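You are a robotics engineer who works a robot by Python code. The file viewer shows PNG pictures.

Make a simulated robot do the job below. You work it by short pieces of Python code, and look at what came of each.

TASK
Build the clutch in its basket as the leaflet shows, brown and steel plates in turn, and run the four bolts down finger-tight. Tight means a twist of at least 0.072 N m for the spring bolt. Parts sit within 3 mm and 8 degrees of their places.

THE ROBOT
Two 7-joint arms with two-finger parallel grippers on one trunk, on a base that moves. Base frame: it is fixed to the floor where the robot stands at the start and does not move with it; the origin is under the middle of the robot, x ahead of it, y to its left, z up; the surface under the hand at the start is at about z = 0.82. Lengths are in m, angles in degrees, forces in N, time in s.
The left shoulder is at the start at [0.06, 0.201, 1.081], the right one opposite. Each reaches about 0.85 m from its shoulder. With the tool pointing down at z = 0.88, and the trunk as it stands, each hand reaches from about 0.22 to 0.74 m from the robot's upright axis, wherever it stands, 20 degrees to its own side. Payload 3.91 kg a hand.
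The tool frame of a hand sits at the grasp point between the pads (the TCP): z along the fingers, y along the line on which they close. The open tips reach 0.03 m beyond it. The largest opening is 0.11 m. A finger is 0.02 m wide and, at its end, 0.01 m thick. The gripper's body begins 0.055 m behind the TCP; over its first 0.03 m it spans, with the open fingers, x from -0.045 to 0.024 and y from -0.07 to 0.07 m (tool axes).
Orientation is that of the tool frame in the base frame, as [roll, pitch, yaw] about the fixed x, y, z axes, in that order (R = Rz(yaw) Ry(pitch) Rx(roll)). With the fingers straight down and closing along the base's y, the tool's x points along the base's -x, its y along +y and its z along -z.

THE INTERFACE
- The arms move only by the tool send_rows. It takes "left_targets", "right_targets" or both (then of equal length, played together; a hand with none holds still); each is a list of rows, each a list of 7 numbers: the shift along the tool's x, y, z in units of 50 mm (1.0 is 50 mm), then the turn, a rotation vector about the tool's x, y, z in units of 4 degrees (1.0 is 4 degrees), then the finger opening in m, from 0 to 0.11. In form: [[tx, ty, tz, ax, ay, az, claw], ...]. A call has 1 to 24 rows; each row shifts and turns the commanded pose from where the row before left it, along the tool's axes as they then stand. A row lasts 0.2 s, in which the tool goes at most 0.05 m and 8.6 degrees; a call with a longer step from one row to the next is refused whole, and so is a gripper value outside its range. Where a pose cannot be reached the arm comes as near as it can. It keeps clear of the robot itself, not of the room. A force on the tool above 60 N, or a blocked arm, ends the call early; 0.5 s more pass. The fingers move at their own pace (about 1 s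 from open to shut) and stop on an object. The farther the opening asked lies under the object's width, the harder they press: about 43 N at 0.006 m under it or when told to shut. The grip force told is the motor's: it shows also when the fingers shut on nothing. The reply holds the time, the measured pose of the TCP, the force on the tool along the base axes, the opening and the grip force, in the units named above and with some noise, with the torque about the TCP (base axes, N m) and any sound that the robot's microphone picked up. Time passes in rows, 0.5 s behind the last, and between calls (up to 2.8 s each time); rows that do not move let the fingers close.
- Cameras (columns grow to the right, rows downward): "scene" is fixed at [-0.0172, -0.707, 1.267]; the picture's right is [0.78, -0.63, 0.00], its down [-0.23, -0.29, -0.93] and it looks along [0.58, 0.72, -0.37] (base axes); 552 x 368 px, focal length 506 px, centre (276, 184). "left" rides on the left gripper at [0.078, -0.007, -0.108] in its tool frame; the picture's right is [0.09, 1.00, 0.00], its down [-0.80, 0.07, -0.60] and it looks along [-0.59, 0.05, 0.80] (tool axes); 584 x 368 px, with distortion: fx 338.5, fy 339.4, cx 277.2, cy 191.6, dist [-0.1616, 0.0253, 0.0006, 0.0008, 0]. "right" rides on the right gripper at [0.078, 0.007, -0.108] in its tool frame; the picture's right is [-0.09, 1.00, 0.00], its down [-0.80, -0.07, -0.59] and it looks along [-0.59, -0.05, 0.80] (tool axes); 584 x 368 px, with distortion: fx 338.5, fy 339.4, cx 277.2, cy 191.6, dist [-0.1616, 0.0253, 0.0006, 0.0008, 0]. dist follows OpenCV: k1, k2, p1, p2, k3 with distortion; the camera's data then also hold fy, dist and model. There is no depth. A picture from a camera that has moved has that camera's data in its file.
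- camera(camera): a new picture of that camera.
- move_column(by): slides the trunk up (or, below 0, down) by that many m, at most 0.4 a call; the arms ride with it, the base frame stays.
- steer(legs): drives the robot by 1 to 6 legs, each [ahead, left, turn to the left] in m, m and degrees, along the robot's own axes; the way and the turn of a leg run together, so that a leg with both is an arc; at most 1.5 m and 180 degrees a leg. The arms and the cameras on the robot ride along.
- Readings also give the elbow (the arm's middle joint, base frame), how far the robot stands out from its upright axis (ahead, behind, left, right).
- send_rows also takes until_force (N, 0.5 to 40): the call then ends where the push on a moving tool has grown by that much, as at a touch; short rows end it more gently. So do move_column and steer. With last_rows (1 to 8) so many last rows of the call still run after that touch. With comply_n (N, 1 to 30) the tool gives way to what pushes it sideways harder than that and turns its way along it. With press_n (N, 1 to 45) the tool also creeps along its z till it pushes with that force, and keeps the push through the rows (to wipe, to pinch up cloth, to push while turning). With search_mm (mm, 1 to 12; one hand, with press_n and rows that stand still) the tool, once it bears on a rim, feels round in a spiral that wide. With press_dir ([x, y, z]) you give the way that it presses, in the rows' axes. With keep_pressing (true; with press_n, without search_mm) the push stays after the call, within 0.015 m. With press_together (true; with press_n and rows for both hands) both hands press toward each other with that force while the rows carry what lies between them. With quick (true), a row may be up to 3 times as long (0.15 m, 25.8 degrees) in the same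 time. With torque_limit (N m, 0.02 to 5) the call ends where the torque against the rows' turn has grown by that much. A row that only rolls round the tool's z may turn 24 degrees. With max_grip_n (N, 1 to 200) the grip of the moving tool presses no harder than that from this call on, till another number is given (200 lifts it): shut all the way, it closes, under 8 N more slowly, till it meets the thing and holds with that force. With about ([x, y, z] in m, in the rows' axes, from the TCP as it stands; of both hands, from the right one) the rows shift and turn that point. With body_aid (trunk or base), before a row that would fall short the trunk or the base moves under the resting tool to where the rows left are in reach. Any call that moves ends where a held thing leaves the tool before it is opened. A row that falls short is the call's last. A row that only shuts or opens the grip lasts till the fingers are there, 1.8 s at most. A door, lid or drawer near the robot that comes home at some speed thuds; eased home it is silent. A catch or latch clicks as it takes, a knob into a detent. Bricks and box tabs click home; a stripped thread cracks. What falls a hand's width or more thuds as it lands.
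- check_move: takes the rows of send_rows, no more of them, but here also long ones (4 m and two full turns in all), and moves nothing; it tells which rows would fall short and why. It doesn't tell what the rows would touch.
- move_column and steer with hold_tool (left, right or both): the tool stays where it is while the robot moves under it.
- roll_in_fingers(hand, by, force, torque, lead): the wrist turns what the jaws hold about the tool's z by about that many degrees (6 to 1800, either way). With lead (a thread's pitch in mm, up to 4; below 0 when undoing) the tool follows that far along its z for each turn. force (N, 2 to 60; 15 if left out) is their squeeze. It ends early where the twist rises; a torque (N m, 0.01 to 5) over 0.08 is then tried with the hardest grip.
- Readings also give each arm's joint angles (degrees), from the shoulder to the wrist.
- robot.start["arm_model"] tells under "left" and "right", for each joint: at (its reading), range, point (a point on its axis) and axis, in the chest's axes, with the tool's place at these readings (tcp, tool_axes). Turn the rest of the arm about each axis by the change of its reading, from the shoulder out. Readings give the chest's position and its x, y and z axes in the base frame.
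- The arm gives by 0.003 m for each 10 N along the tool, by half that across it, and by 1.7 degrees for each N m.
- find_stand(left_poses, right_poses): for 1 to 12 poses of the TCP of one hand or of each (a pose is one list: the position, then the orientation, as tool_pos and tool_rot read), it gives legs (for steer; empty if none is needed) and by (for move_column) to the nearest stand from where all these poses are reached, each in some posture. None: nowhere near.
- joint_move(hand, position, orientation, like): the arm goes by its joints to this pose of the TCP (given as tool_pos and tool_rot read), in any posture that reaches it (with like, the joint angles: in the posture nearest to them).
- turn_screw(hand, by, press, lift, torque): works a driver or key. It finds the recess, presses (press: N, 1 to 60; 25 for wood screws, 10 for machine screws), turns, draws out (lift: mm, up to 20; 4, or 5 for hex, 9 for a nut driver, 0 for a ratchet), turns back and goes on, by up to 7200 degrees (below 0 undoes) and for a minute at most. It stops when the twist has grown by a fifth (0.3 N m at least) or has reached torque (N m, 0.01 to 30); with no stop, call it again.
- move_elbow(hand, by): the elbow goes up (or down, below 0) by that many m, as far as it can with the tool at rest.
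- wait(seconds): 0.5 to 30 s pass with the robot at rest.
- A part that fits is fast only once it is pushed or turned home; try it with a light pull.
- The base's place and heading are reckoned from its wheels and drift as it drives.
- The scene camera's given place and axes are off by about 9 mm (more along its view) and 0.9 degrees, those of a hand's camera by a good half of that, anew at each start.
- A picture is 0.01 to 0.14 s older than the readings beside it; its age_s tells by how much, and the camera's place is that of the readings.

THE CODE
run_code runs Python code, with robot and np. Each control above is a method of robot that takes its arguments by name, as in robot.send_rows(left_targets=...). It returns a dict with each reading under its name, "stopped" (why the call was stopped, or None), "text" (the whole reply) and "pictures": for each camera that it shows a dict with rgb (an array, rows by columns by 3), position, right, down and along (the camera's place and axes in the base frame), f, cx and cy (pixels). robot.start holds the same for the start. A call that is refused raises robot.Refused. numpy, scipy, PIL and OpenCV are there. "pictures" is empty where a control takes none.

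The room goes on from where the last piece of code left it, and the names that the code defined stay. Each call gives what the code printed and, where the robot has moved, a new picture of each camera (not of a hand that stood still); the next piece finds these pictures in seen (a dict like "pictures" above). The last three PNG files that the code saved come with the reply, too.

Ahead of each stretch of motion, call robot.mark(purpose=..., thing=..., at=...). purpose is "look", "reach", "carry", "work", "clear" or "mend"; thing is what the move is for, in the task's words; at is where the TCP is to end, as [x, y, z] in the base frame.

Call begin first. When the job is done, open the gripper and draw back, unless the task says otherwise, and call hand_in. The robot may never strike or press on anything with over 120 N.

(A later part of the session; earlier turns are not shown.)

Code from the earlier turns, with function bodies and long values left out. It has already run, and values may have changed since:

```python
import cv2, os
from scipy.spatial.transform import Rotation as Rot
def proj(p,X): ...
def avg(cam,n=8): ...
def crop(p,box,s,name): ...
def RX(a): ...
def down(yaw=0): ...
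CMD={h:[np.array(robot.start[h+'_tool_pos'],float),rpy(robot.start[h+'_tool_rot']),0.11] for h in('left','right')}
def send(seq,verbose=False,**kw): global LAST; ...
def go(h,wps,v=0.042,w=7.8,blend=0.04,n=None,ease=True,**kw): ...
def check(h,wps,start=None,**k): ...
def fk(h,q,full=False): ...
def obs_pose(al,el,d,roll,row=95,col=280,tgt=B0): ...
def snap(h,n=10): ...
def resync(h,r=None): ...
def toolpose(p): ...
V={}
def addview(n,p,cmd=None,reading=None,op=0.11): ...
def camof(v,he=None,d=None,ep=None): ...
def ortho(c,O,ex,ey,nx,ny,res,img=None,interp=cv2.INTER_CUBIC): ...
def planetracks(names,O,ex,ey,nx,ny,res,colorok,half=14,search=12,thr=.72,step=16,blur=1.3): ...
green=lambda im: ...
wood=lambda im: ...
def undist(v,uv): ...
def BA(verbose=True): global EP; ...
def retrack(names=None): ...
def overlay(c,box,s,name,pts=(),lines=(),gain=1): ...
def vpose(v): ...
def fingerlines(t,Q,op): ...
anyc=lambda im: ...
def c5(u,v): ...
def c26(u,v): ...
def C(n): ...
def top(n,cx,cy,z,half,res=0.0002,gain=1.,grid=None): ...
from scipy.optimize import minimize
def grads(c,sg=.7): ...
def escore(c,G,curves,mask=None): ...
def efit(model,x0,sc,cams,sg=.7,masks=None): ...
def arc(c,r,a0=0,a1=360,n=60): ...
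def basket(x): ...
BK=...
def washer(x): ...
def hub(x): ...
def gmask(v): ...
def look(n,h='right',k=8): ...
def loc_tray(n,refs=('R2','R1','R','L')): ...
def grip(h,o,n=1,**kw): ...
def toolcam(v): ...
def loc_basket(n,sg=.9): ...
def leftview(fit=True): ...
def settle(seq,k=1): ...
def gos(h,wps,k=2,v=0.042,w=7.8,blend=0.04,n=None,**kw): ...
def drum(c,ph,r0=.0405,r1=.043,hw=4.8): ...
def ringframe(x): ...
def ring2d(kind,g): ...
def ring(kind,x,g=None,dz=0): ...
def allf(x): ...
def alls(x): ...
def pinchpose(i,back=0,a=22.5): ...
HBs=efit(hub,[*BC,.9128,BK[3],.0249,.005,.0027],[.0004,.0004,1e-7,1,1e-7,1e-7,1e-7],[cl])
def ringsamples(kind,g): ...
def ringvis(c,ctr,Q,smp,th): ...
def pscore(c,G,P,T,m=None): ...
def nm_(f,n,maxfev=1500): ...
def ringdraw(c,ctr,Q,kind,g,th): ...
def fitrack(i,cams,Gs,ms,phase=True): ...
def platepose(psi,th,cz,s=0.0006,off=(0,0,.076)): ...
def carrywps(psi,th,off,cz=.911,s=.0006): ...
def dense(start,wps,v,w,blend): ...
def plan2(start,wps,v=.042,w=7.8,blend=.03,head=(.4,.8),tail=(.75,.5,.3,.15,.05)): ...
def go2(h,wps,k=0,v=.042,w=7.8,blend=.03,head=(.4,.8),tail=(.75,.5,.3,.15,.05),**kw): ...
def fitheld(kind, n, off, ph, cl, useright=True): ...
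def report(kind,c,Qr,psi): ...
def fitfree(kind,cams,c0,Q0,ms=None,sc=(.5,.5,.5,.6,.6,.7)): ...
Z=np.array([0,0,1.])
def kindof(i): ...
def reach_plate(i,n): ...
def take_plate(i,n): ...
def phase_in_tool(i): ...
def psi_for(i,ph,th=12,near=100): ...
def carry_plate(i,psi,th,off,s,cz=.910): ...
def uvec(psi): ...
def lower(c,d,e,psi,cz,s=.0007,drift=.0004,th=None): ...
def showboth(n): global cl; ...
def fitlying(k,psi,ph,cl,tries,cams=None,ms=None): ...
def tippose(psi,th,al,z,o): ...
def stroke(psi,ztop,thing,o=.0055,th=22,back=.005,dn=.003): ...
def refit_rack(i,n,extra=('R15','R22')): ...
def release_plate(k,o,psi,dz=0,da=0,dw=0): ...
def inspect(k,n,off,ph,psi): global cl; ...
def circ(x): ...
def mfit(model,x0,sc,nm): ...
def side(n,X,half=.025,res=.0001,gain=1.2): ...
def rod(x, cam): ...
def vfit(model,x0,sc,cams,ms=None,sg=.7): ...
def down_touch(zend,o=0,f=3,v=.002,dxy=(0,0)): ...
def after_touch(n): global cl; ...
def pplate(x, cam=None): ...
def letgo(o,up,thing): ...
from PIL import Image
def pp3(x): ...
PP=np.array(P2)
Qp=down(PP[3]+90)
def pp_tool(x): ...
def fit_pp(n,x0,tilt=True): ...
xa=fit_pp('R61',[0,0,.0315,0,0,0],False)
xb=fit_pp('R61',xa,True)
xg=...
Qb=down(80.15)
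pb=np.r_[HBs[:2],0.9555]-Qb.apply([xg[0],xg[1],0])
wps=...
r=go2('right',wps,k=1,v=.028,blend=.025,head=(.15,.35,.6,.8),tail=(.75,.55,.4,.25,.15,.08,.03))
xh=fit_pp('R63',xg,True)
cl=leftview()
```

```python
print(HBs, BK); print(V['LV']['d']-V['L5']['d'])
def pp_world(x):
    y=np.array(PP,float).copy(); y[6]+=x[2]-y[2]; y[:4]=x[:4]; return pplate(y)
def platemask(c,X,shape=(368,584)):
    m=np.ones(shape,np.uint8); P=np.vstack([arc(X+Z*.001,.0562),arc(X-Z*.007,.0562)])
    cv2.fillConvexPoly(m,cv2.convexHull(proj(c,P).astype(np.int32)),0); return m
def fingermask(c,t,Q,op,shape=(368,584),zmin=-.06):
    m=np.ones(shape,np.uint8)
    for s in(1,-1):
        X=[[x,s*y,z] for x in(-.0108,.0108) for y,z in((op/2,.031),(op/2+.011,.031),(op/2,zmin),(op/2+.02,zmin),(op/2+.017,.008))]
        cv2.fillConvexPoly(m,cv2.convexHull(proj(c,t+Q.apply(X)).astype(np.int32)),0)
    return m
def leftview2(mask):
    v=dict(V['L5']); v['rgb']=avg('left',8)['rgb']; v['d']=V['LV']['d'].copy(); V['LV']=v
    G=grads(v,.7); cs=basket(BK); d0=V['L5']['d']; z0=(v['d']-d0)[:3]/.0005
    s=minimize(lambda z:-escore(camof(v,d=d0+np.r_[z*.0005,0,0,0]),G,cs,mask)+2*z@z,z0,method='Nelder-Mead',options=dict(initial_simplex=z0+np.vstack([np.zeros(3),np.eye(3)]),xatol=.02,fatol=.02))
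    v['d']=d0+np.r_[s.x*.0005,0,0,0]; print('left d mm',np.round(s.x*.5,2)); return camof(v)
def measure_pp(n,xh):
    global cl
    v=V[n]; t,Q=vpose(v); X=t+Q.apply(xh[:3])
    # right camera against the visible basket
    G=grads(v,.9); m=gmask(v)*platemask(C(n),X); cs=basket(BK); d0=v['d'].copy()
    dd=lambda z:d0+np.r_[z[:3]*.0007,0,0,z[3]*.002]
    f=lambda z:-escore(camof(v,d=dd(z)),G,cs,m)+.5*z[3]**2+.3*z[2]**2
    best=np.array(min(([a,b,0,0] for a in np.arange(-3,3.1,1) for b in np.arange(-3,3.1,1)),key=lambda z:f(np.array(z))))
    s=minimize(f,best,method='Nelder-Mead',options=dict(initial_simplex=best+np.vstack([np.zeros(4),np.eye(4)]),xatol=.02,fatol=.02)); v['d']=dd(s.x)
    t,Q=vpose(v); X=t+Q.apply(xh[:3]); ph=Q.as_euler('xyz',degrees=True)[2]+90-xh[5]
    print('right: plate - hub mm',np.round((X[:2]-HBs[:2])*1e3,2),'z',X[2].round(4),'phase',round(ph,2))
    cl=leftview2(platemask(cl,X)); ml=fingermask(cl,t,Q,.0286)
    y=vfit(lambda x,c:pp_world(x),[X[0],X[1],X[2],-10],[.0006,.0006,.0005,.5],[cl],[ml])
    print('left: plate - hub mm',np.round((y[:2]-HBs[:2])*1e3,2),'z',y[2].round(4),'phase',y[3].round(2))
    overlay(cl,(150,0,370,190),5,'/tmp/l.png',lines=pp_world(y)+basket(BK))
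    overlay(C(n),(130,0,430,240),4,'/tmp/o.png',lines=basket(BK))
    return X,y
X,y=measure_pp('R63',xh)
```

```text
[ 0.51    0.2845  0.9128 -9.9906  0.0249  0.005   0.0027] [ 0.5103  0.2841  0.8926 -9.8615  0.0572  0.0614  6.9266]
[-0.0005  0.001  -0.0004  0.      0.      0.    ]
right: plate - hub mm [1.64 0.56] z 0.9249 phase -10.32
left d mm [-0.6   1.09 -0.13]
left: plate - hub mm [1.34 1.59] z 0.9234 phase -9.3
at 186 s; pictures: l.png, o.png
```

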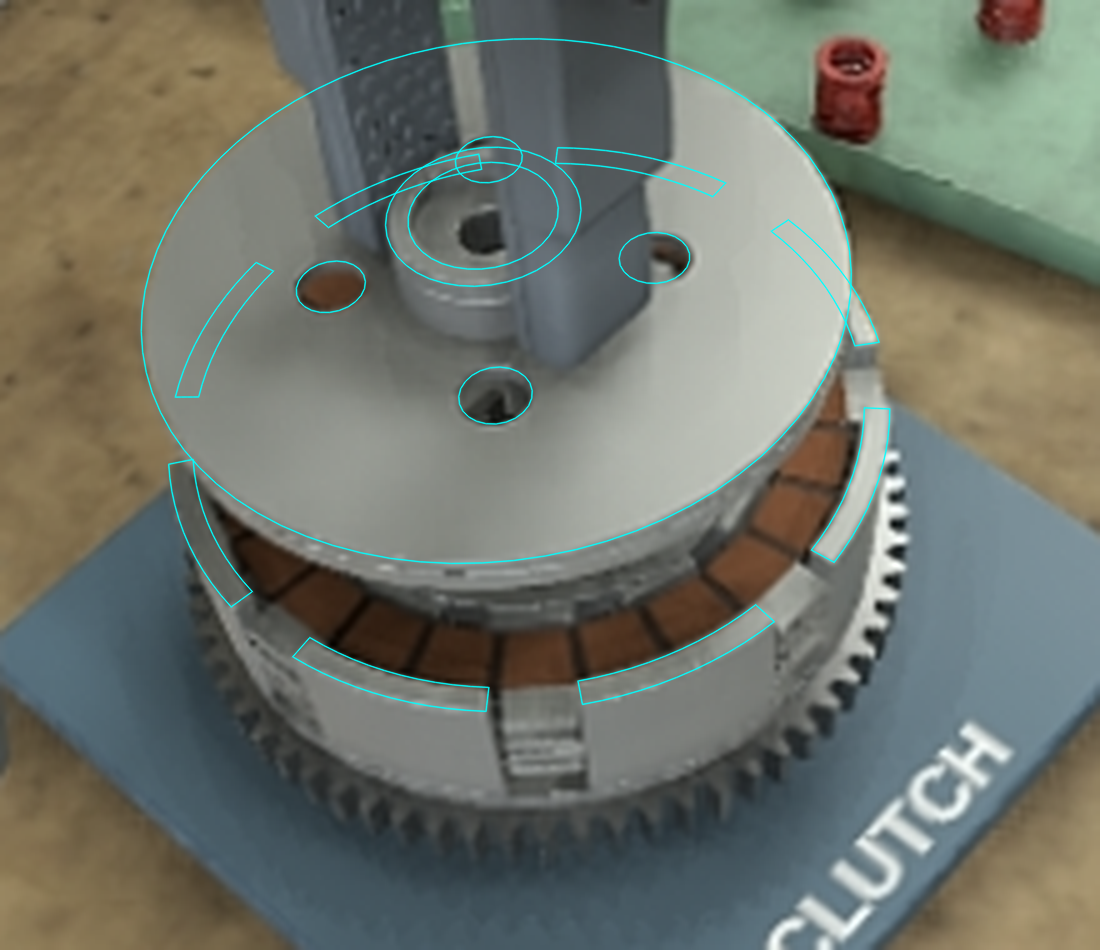

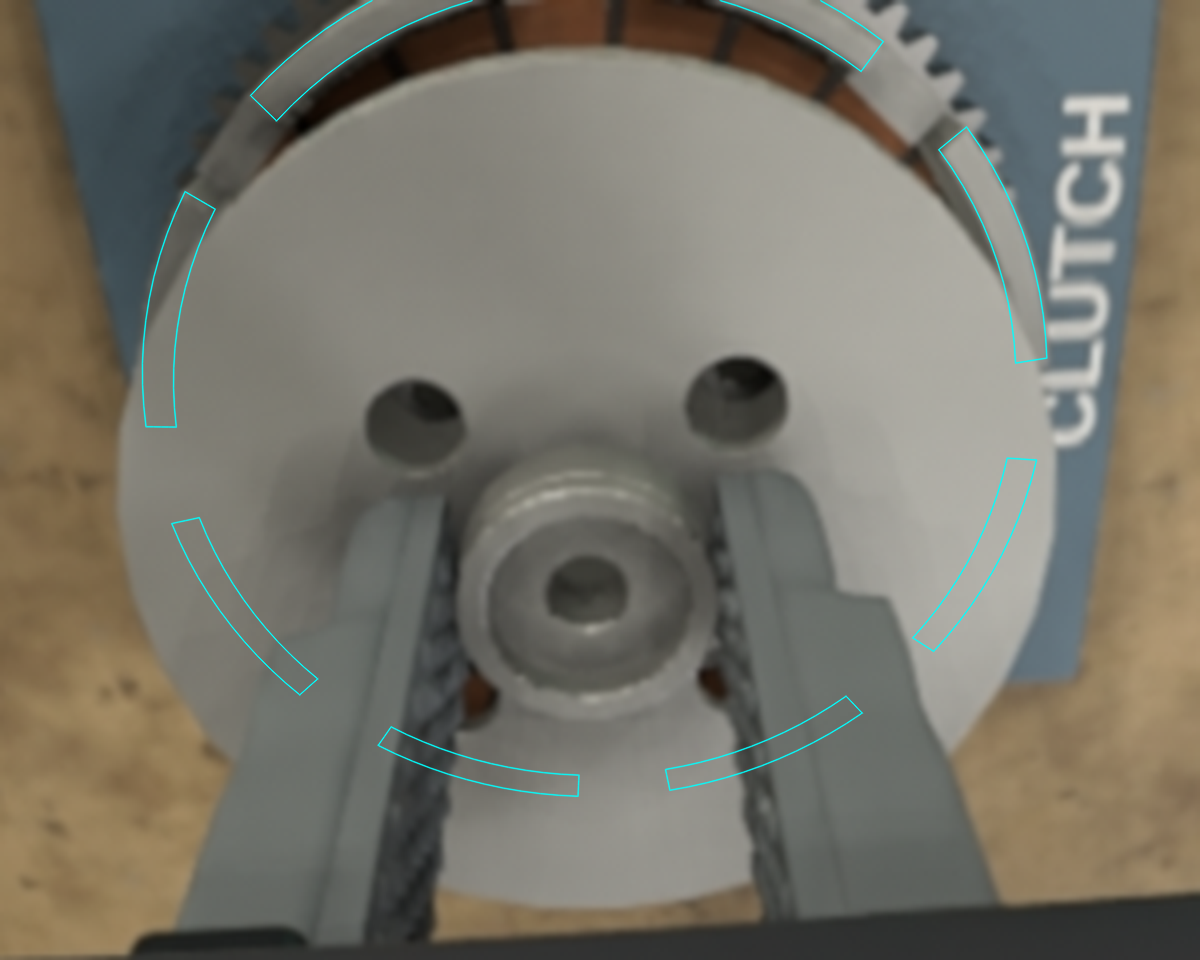

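```python
look('R64'); print(toolpose(V['R64'])[0]-CMD['right'][0]); X,y=measure_pp('R64',xh)
def lat_solve(X,y,n):
    a=C(n)['position'][:2]-X[:2]; a/=np.linalg.norm(a); a=np.array([-a[1],a[0]])
    b=cl['position'][:2]-y[:2]; b/=np.linalg.norm(b); b=np.array([-b[1],b[0]])
    return np.linalg.solve(np.array([a,b]),[a@X[:2],b@y[:2]])
print((lat_solve(X,y,'R64')-HBs[:2])*1e3)
```

```text
[ 0.0012  0.0006 -0.0016]
right: plate - hub mm [1.64 0.56] z 0.9249 phase -10.32
left d mm [-0.61  1.1  -0.12]
left: plate - hub mm [1.29 1.63] z 0.9236 phase -9.3
[1.7692 1.0739]
at 186 s; pictures: l.png, o.png
```

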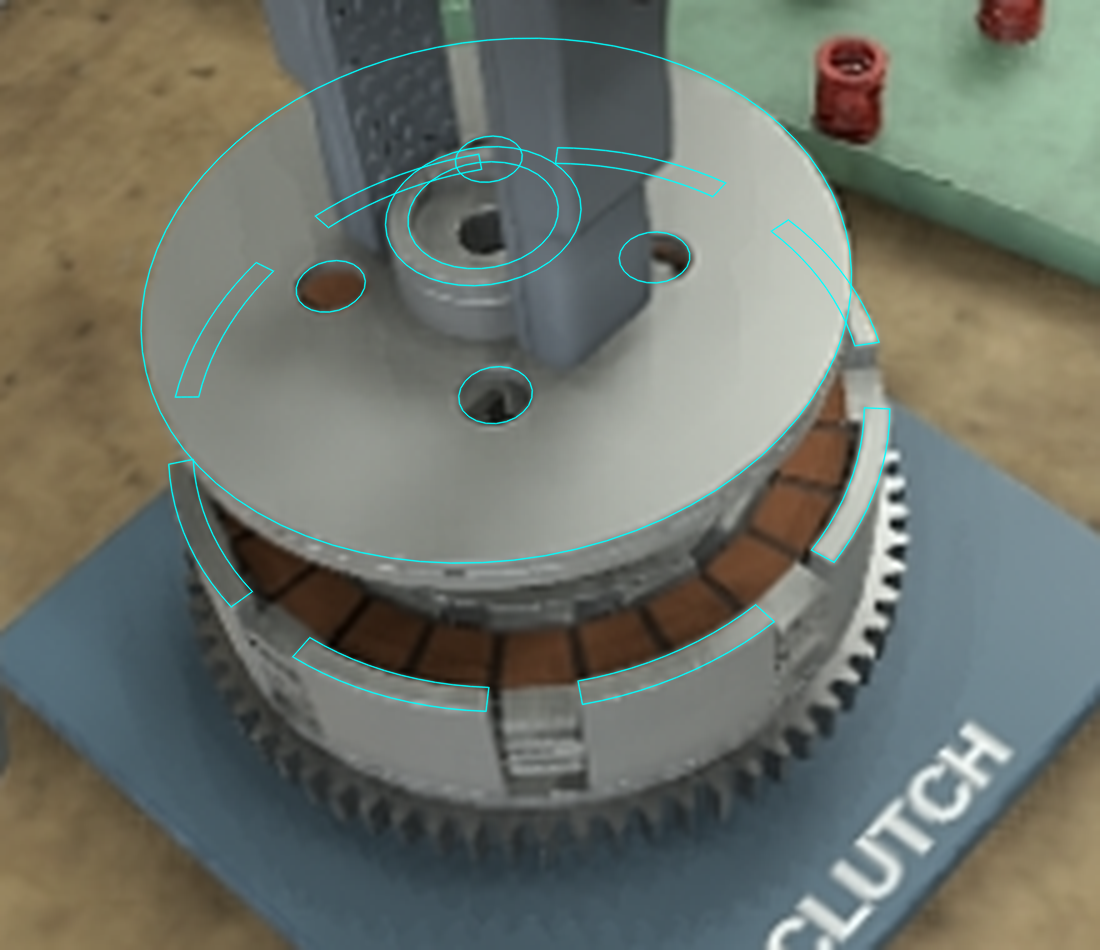

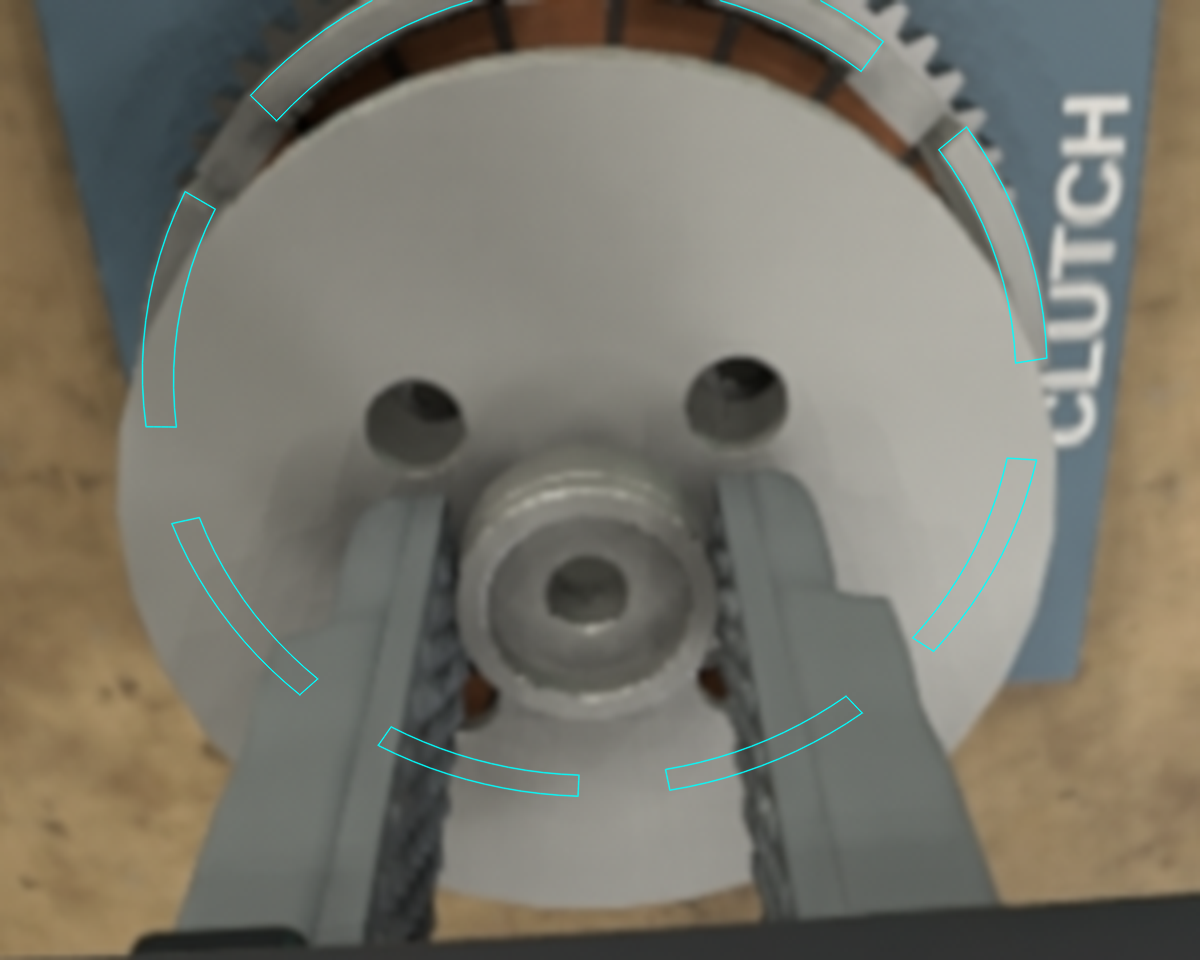

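```python
p,Q=CMD['right'][:2]; p1=p+[-.0014,-.0006,-.003]
robot.mark(purpose='carry',thing='pressure plate',at=[p1[0],p1[1],0.925])
r=gos('right',[(p1,Q,0)],k=1,n=3,blend=0)
look('R65'); X,y=measure_pp('R65',xh); print((lat_solve(X,y,'R65')-HBs[:2])*1e3)
```

```text
right t 186.7 pos [0.51   0.2834 0.9534] err mm [ 1.4 -0.2  0.9] rot err [0.2 0.1 0.1] F [-0.3, 0.7, -1.0] T [-0.02, 0.0, 0.03] open 0.0286 grip 42.8 q [-45.4, 71.8, -56.7, 61.4, 35.8, 71.3, -48.4] stopped None
["right joints allow a turn about the tool's z of: [230.0, -160.0]", 'stops so far: 1']
right: plate - hub mm [ 0.42 -0.17] z 0.922 phase -10.27
left d mm [-0.63  1.08 -0.18]
left: plate - hub mm [0.56 0.16] z 0.9203 phase -9.89
[0.5139 0.2176]
at 187 s; pictures: scene, l.png, o.png
```

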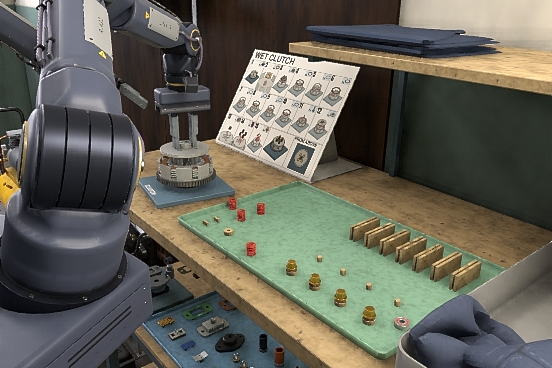

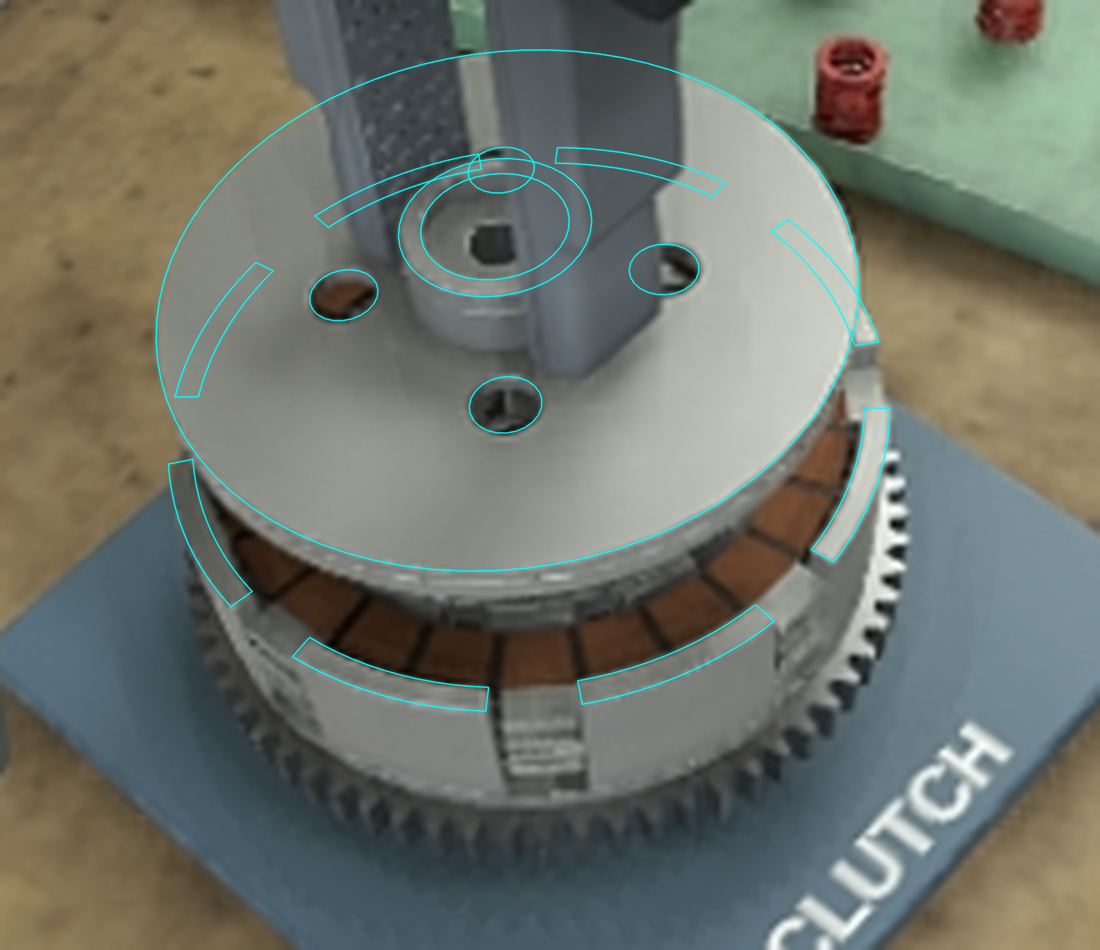

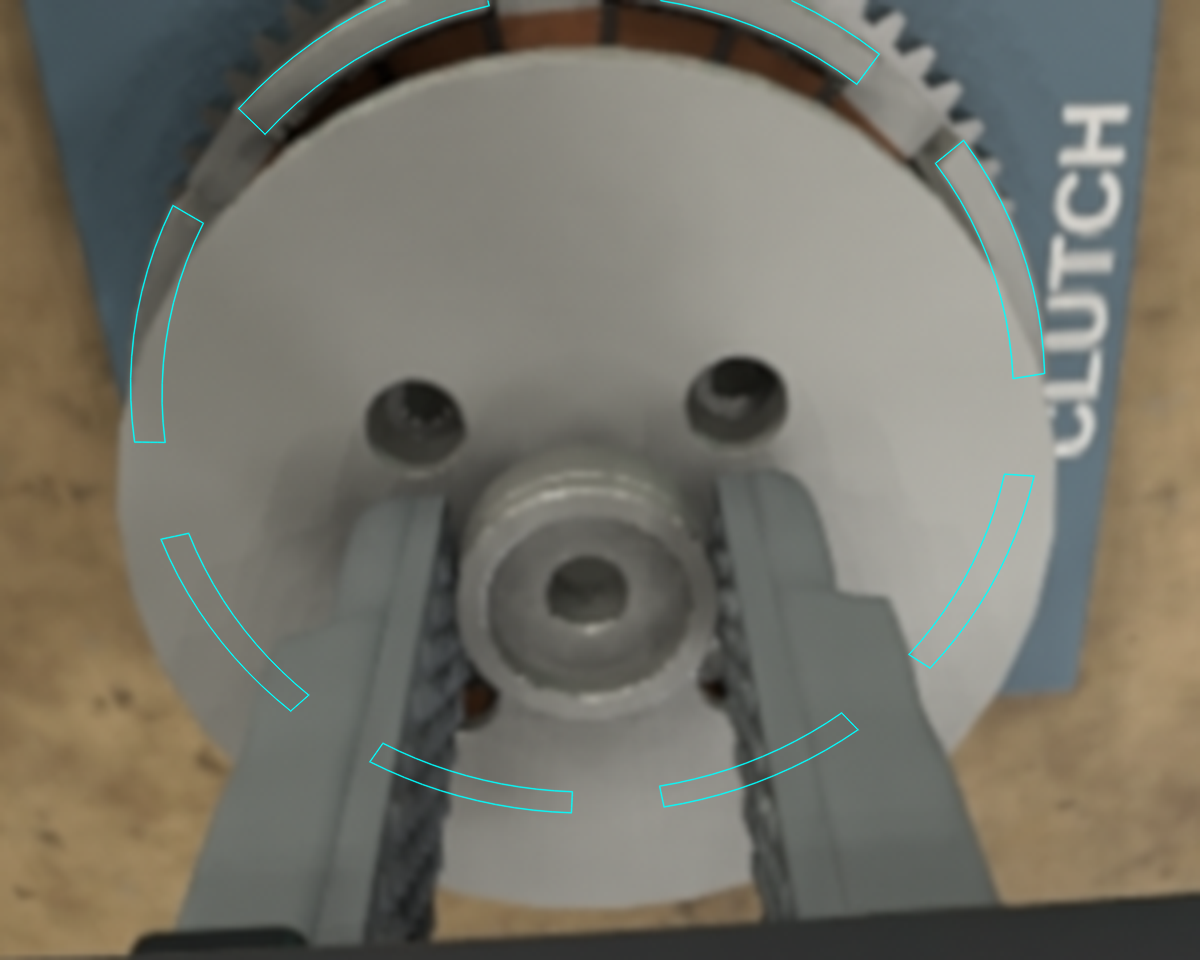

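```python
r=down_touch(0.9215,o=0,f=4,v=.0025,dxy=(-.0004,0))
look('R66'); X,y=measure_pp('R66',xh); xq=fit_pp('R66',xh,True)
```

```text
right t 188.1 pos [0.5101 0.2829 0.9459] err mm [ 1.9 -0.7 24.4] rot err [0.2 0.1 0.1] F [0.7, 0.5, -2.1] T [0.0, -0.06, -0.01] open 0.0286 grip 42.9 q [-45.4, 72.1, -56.3, 61.9, 35.8, 70.5, -48.4] stopped stopped in row 4 (right hand): the force on the tool changed by as much as was asked; the commanded pose now lies on the row's line, as far along as the tool got
["right joints allow a turn about the tool's z of: [230.0, -160.0]", 'stops so far: 1', "stopped in row 4 (right hand): the force on the tool changed by as much as was asked; the commanded pose now lies on the row's line, as far along as the tool got"]
right: plate - hub mm [-0.5  -0.24] z 0.9158 phase -10.05
left d mm [-0.63  1.15 -0.08]
left: plate - hub mm [-0.72  0.29] z 0.9153 phase -9.95
plate in tool mm [-0.1  -0.08 30.64] rot [0.36 0.03 0.67]
at 188 s; pictures: scene, right, l.png, o.png
```

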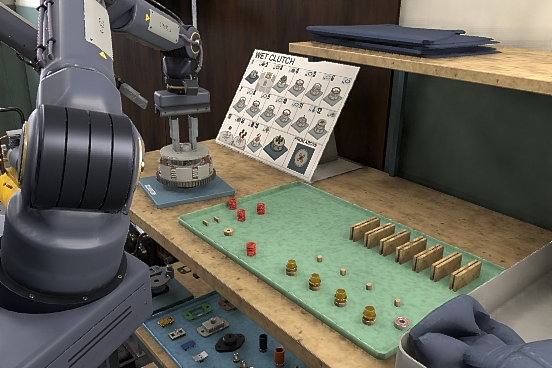

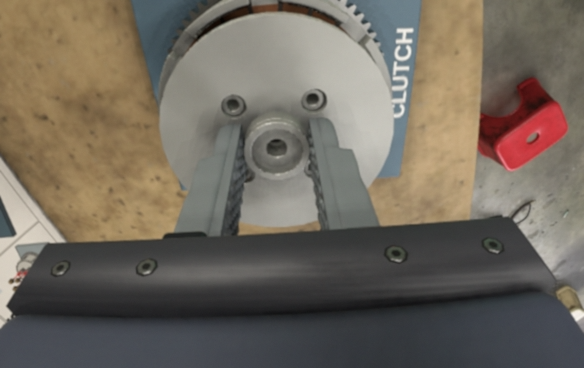

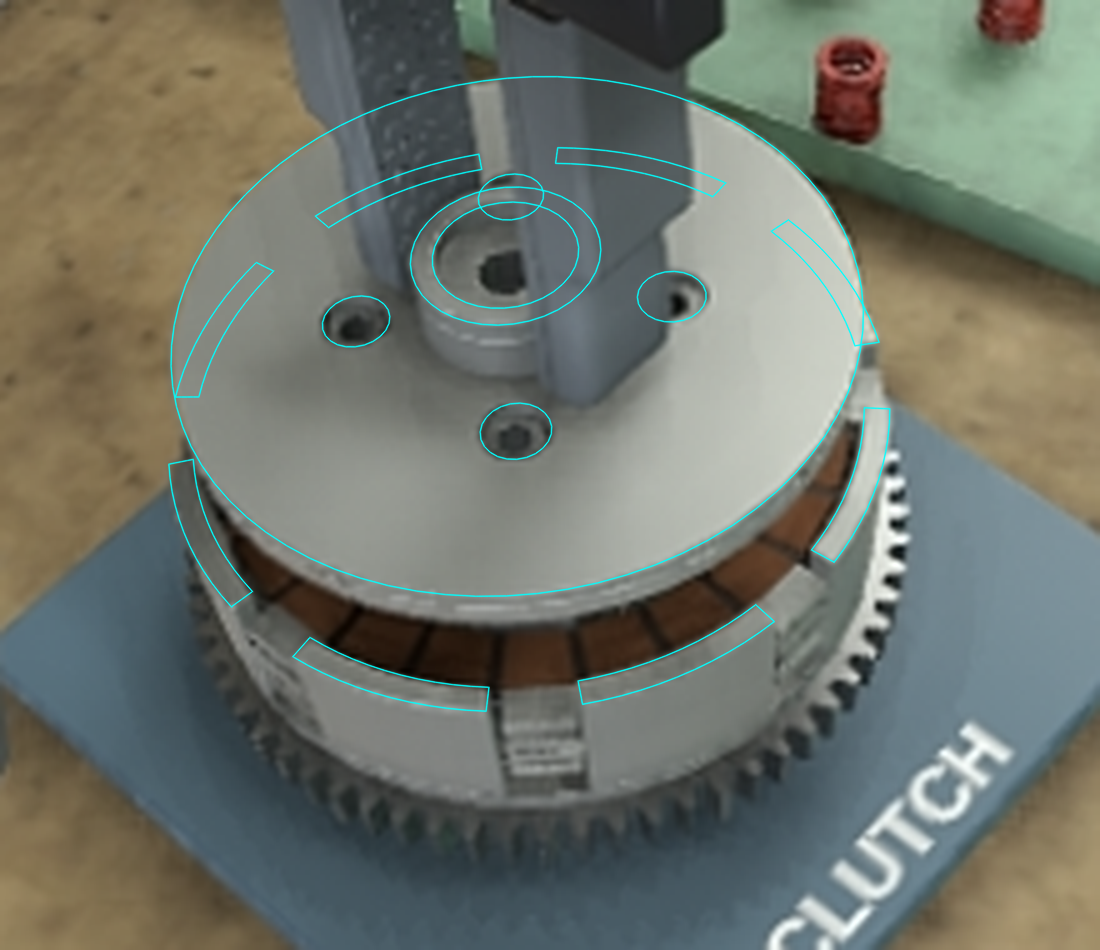

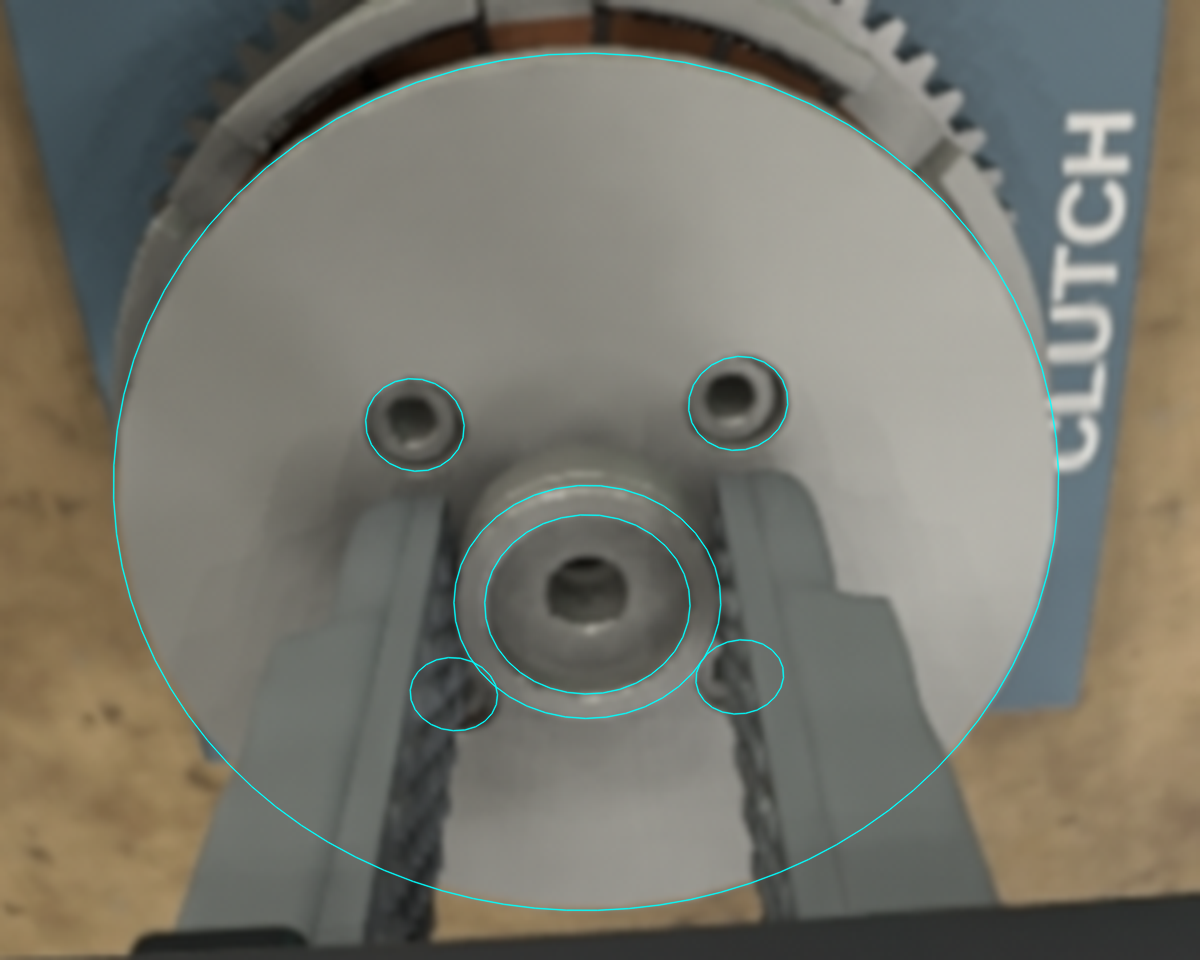

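```python
t,Q=vpose(V['R66']); CMD['right'][0][2]=t[2]
p,Q=CMD['right'][:2]; p1=p+[.0007,0,-.0002]
r=go('right',[(p1,Q,0),(np.r_[p1[:2],0.9215],Q,0)],v=.002,blend=0,ease=False,until_force=4) if False else None
seq=[(p+[.0007,0,0],Q,0)]+[(np.r_[p1[:2],z],Q,0) for z in np.r_[p[2]-.001,np.arange(p[2]-.003,0.921,-.0025)]]
r=send({'right':seq},until_force=4.5)
look('R67'); X,y=measure_pp('R67',xh); xq=fit_pp('R67',xh,True)
```

```text
right t 191.2 pos [0.5101 0.2841 0.9262] err mm [1.2 0.5 5.1] rot err [0.1 0.2 0.1] F [-1.0, 0.4, -0.5] T [-0.01, 0.03, -0.03] open 0.0286 grip 43.2 q [-44.4, 73.6, -55.0, 62.3, 36.0, 68.1, -48.6] stopped stopped in row 12 (right hand): the force on the tool changed by as much as was asked; the commanded pose now lies on the row's line, as far along as the tool got
["right joints allow a turn about the tool's z of: [230.0, -160.0]", 'stops so far: 1', "stopped in row 12 (right hand): the force on the tool changed by as much as was asked; the commanded pose now lies on the row's line, as far along as the tool got"]
right: plate - hub mm [0.64 0.  ] z 0.8943 phase -10.05
left d mm [-0.5   0.9  -0.29]
left: plate - hub mm [0.78 0.06] z 0.8932 phase -10.05
plate in tool mm [-0.4  -0.02 31.14] rot [0.34 0.04 0.36]
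at 191 s; pictures: scene, right, l.png, o.png
```

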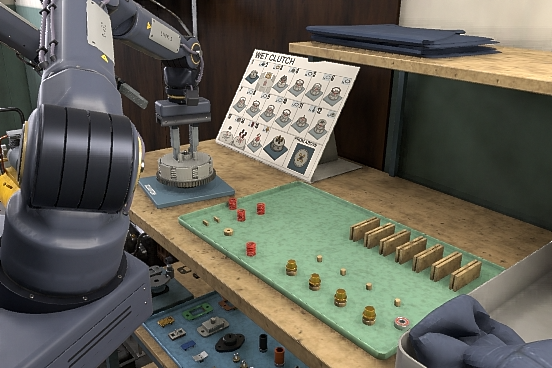

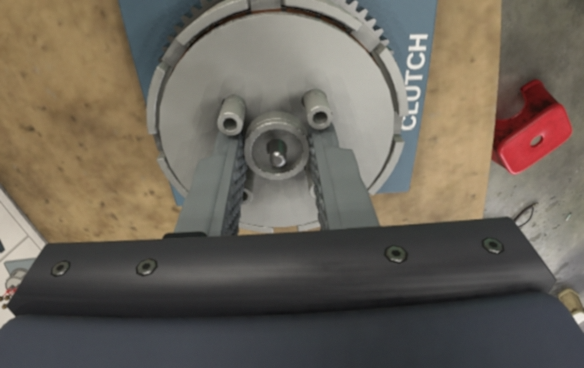

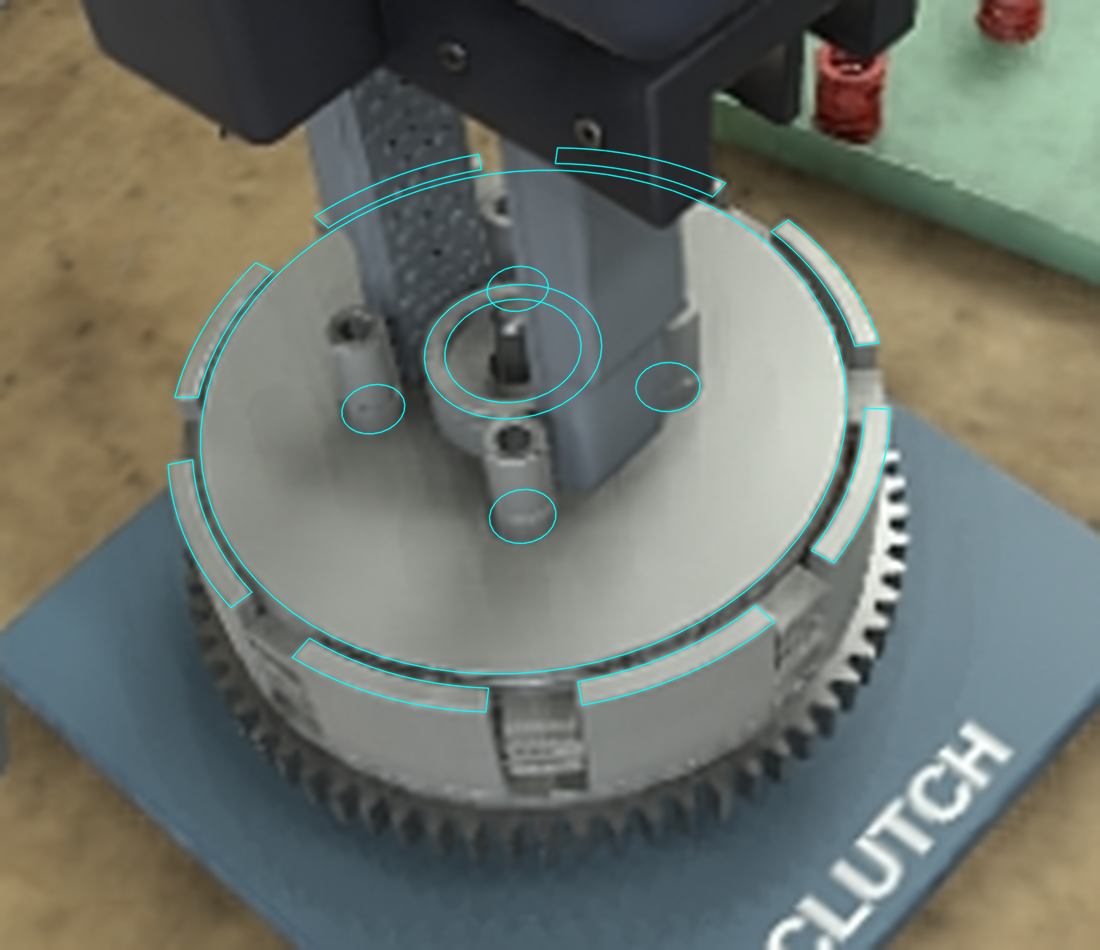

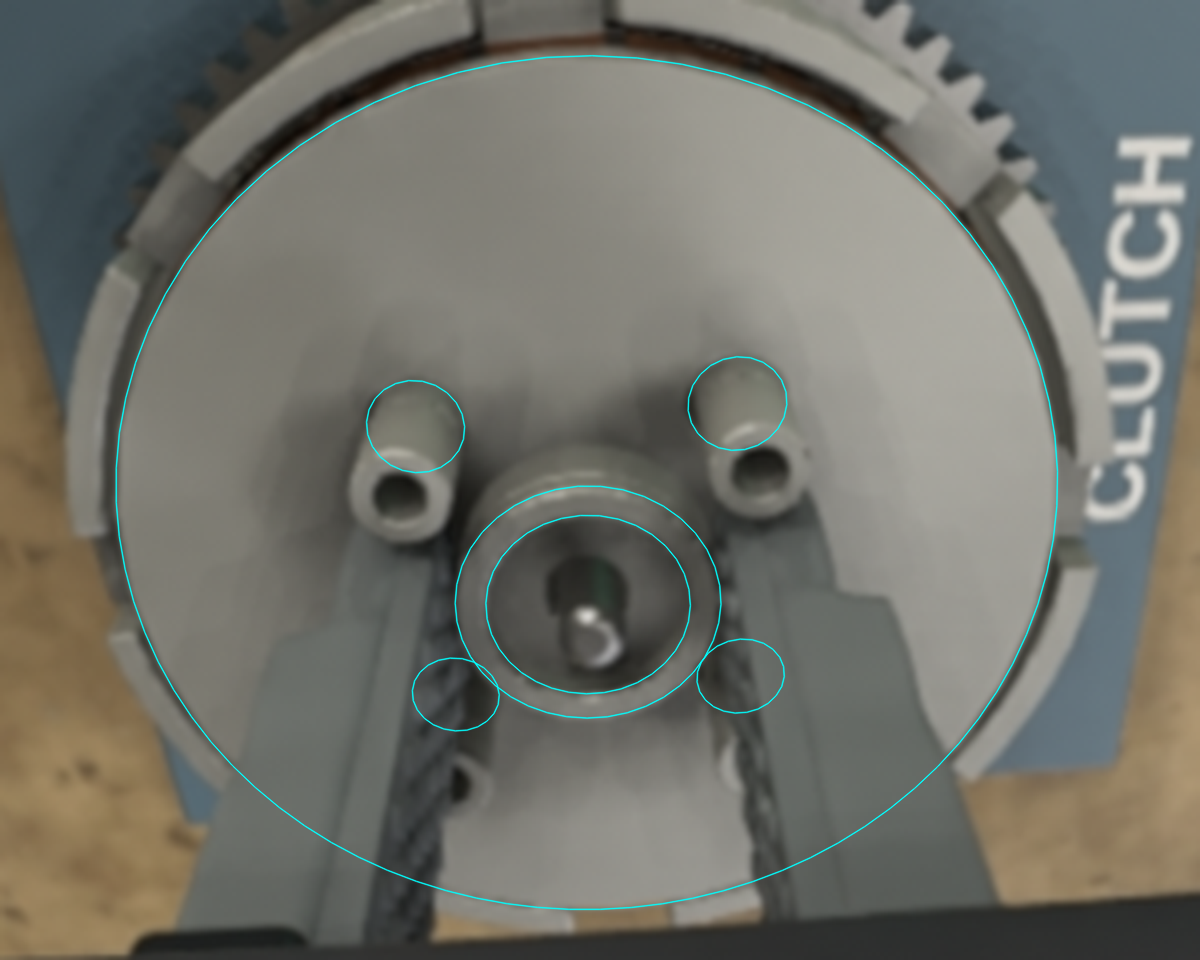

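```python
def floor_model(x,c): return [arc([PP[0],PP[1],x[0]],x[1],n=24)]
# pocket floor from R60 (world) and R61 (tool frame)
for z0 in (.836,.838):
    print('R60',vfit(floor_model,[z0,.0042],[.0006,.0002],[C('R60')])-[PP[6],0])
tc=toolcam(V['R61'])
for z0 in (.003,.005):
    print('R61',vfit(lambda x,c:[arc([xb[0],xb[1],xb[2]-(PP[6]-PP[2])+x[0]],x[1],n=24)],[z0,.0042],[.0006,.0002],[tc]))
V['S2']=dict(V['S']); V['S2']['rgb']=avg('scene',10)['rgb']; V['S2']['epoch']=V['S'].get('epoch')
cs=C('S2')
ims=[]
for n in V:
    c=C(n)
    try: u=proj(c,np.array([[.495,-.35,.828],[.46,-.315,.845],[.46,-.15,.845]]))
    except Exception as e: continue
    d=(np.array([.495,-.35,.828])-c['position'])@c['along']
    if d>0 and n[0]!='x':
        ok=[(0<a<c['rgb'].shape[1]) and (0<b<(235 if n[0]!='S' else 368)) for a,b in u]
        if any(ok): print(n,np.round(u).astype(int).tolist(),ok,round(d,2))
crop(cs,(270,240,450,360),8,'/tmp/s.png')
```

```text
R60 [-0.0036  0.0045]
R60 [-0.0036  0.0045]
R61 [0.0037 0.0044]
R61 [0.0037 0.0044]
S [[399, 323], [365, 310], [289, 262]] [np.True_, np.True_, np.True_] 0.71
L [[-24, 54], [-19, 32], [89, 30]] [np.False_, np.False_, np.True_] 0.4
R [[222, 121], [242, 102], [361, 95]] [np.True_, np.True_, np.True_] 0.5
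R1 [[50, -28], [72, -46], [196, 3]] [np.False_, np.False_, np.True_] 0.37
R2 [[91, 3], [131, -46], [395, 3]] [np.True_, np.False_, np.True_] 0.21
R3 [[-18, 18], [16, -68], [476, 13]] [np.False_, np.False_, np.True_] 0.12
R4 [[-38, 25], [-11, -65], [477, 17]] [np.False_, np.False_, np.True_] 0.11
R5 [[4, 11], [40, -64], [443, 4]] [np.True_, np.False_, np.True_] 0.14
S2 [[399, 323], [365, 310], [289, 262]] [np.True_, np.True_, np.True_] 0.71
at 191 s; pictures: s.png
```

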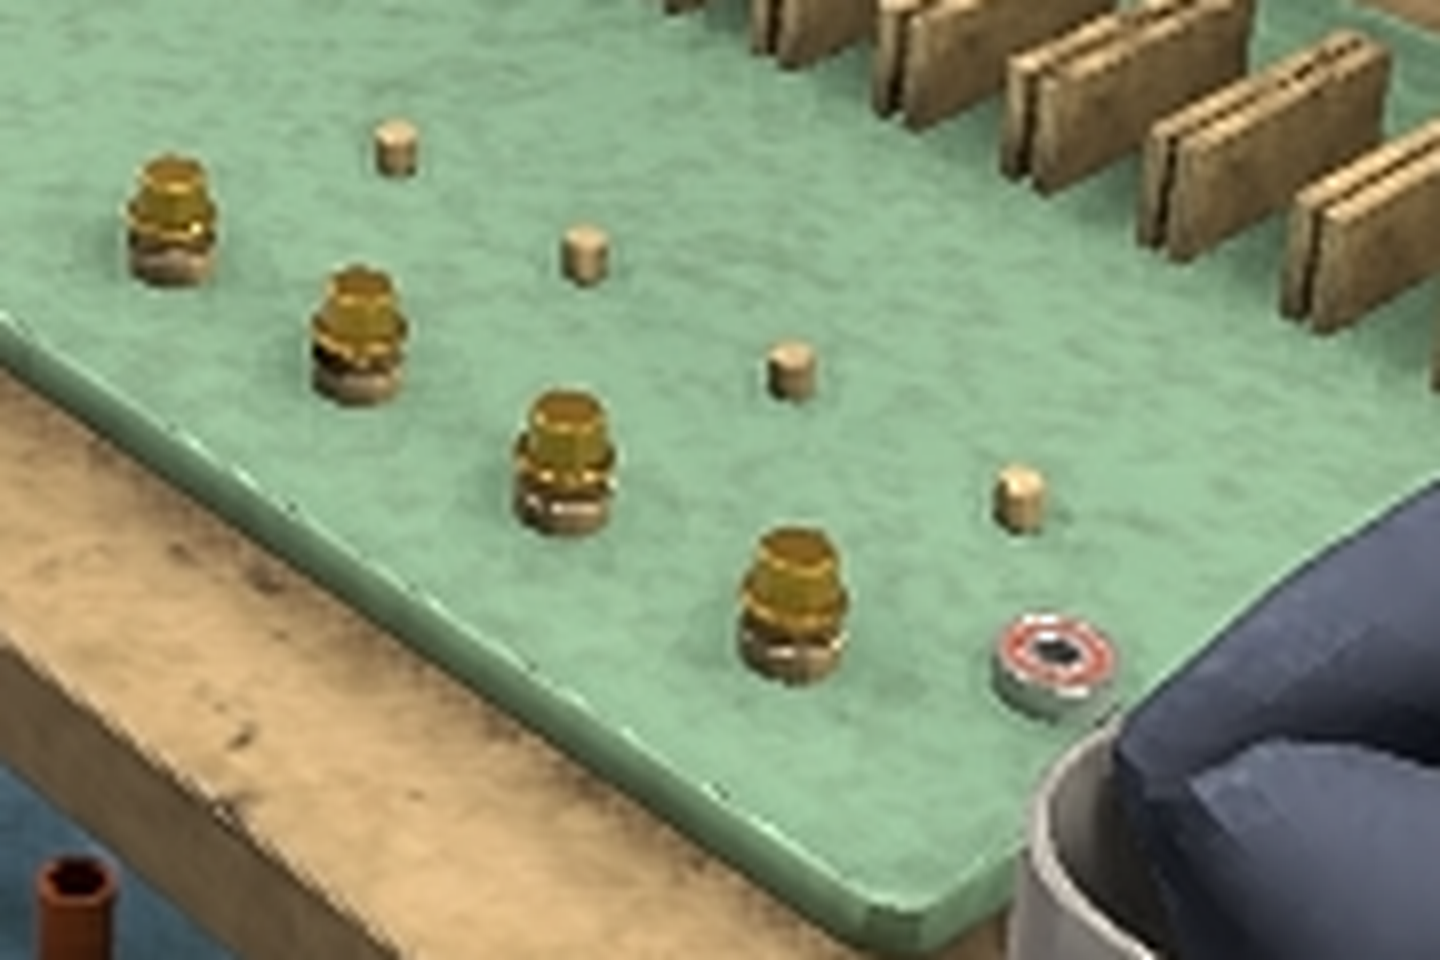

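```python
ims=[top(n,.49,-.33,.830,.11,res=.0004,gain=1.1) for n in('S2','R','R2')]
Image.fromarray(np.hstack(ims)).save('/tmp/t.png')
crop(V['R'],(100,20,400,240),5,'/tmp/r.png')
crop(cs,(360,200,552,368),6,'/tmp/s.png')
```

```text
at 191 s; pictures: t.png, r.png, s.png
```

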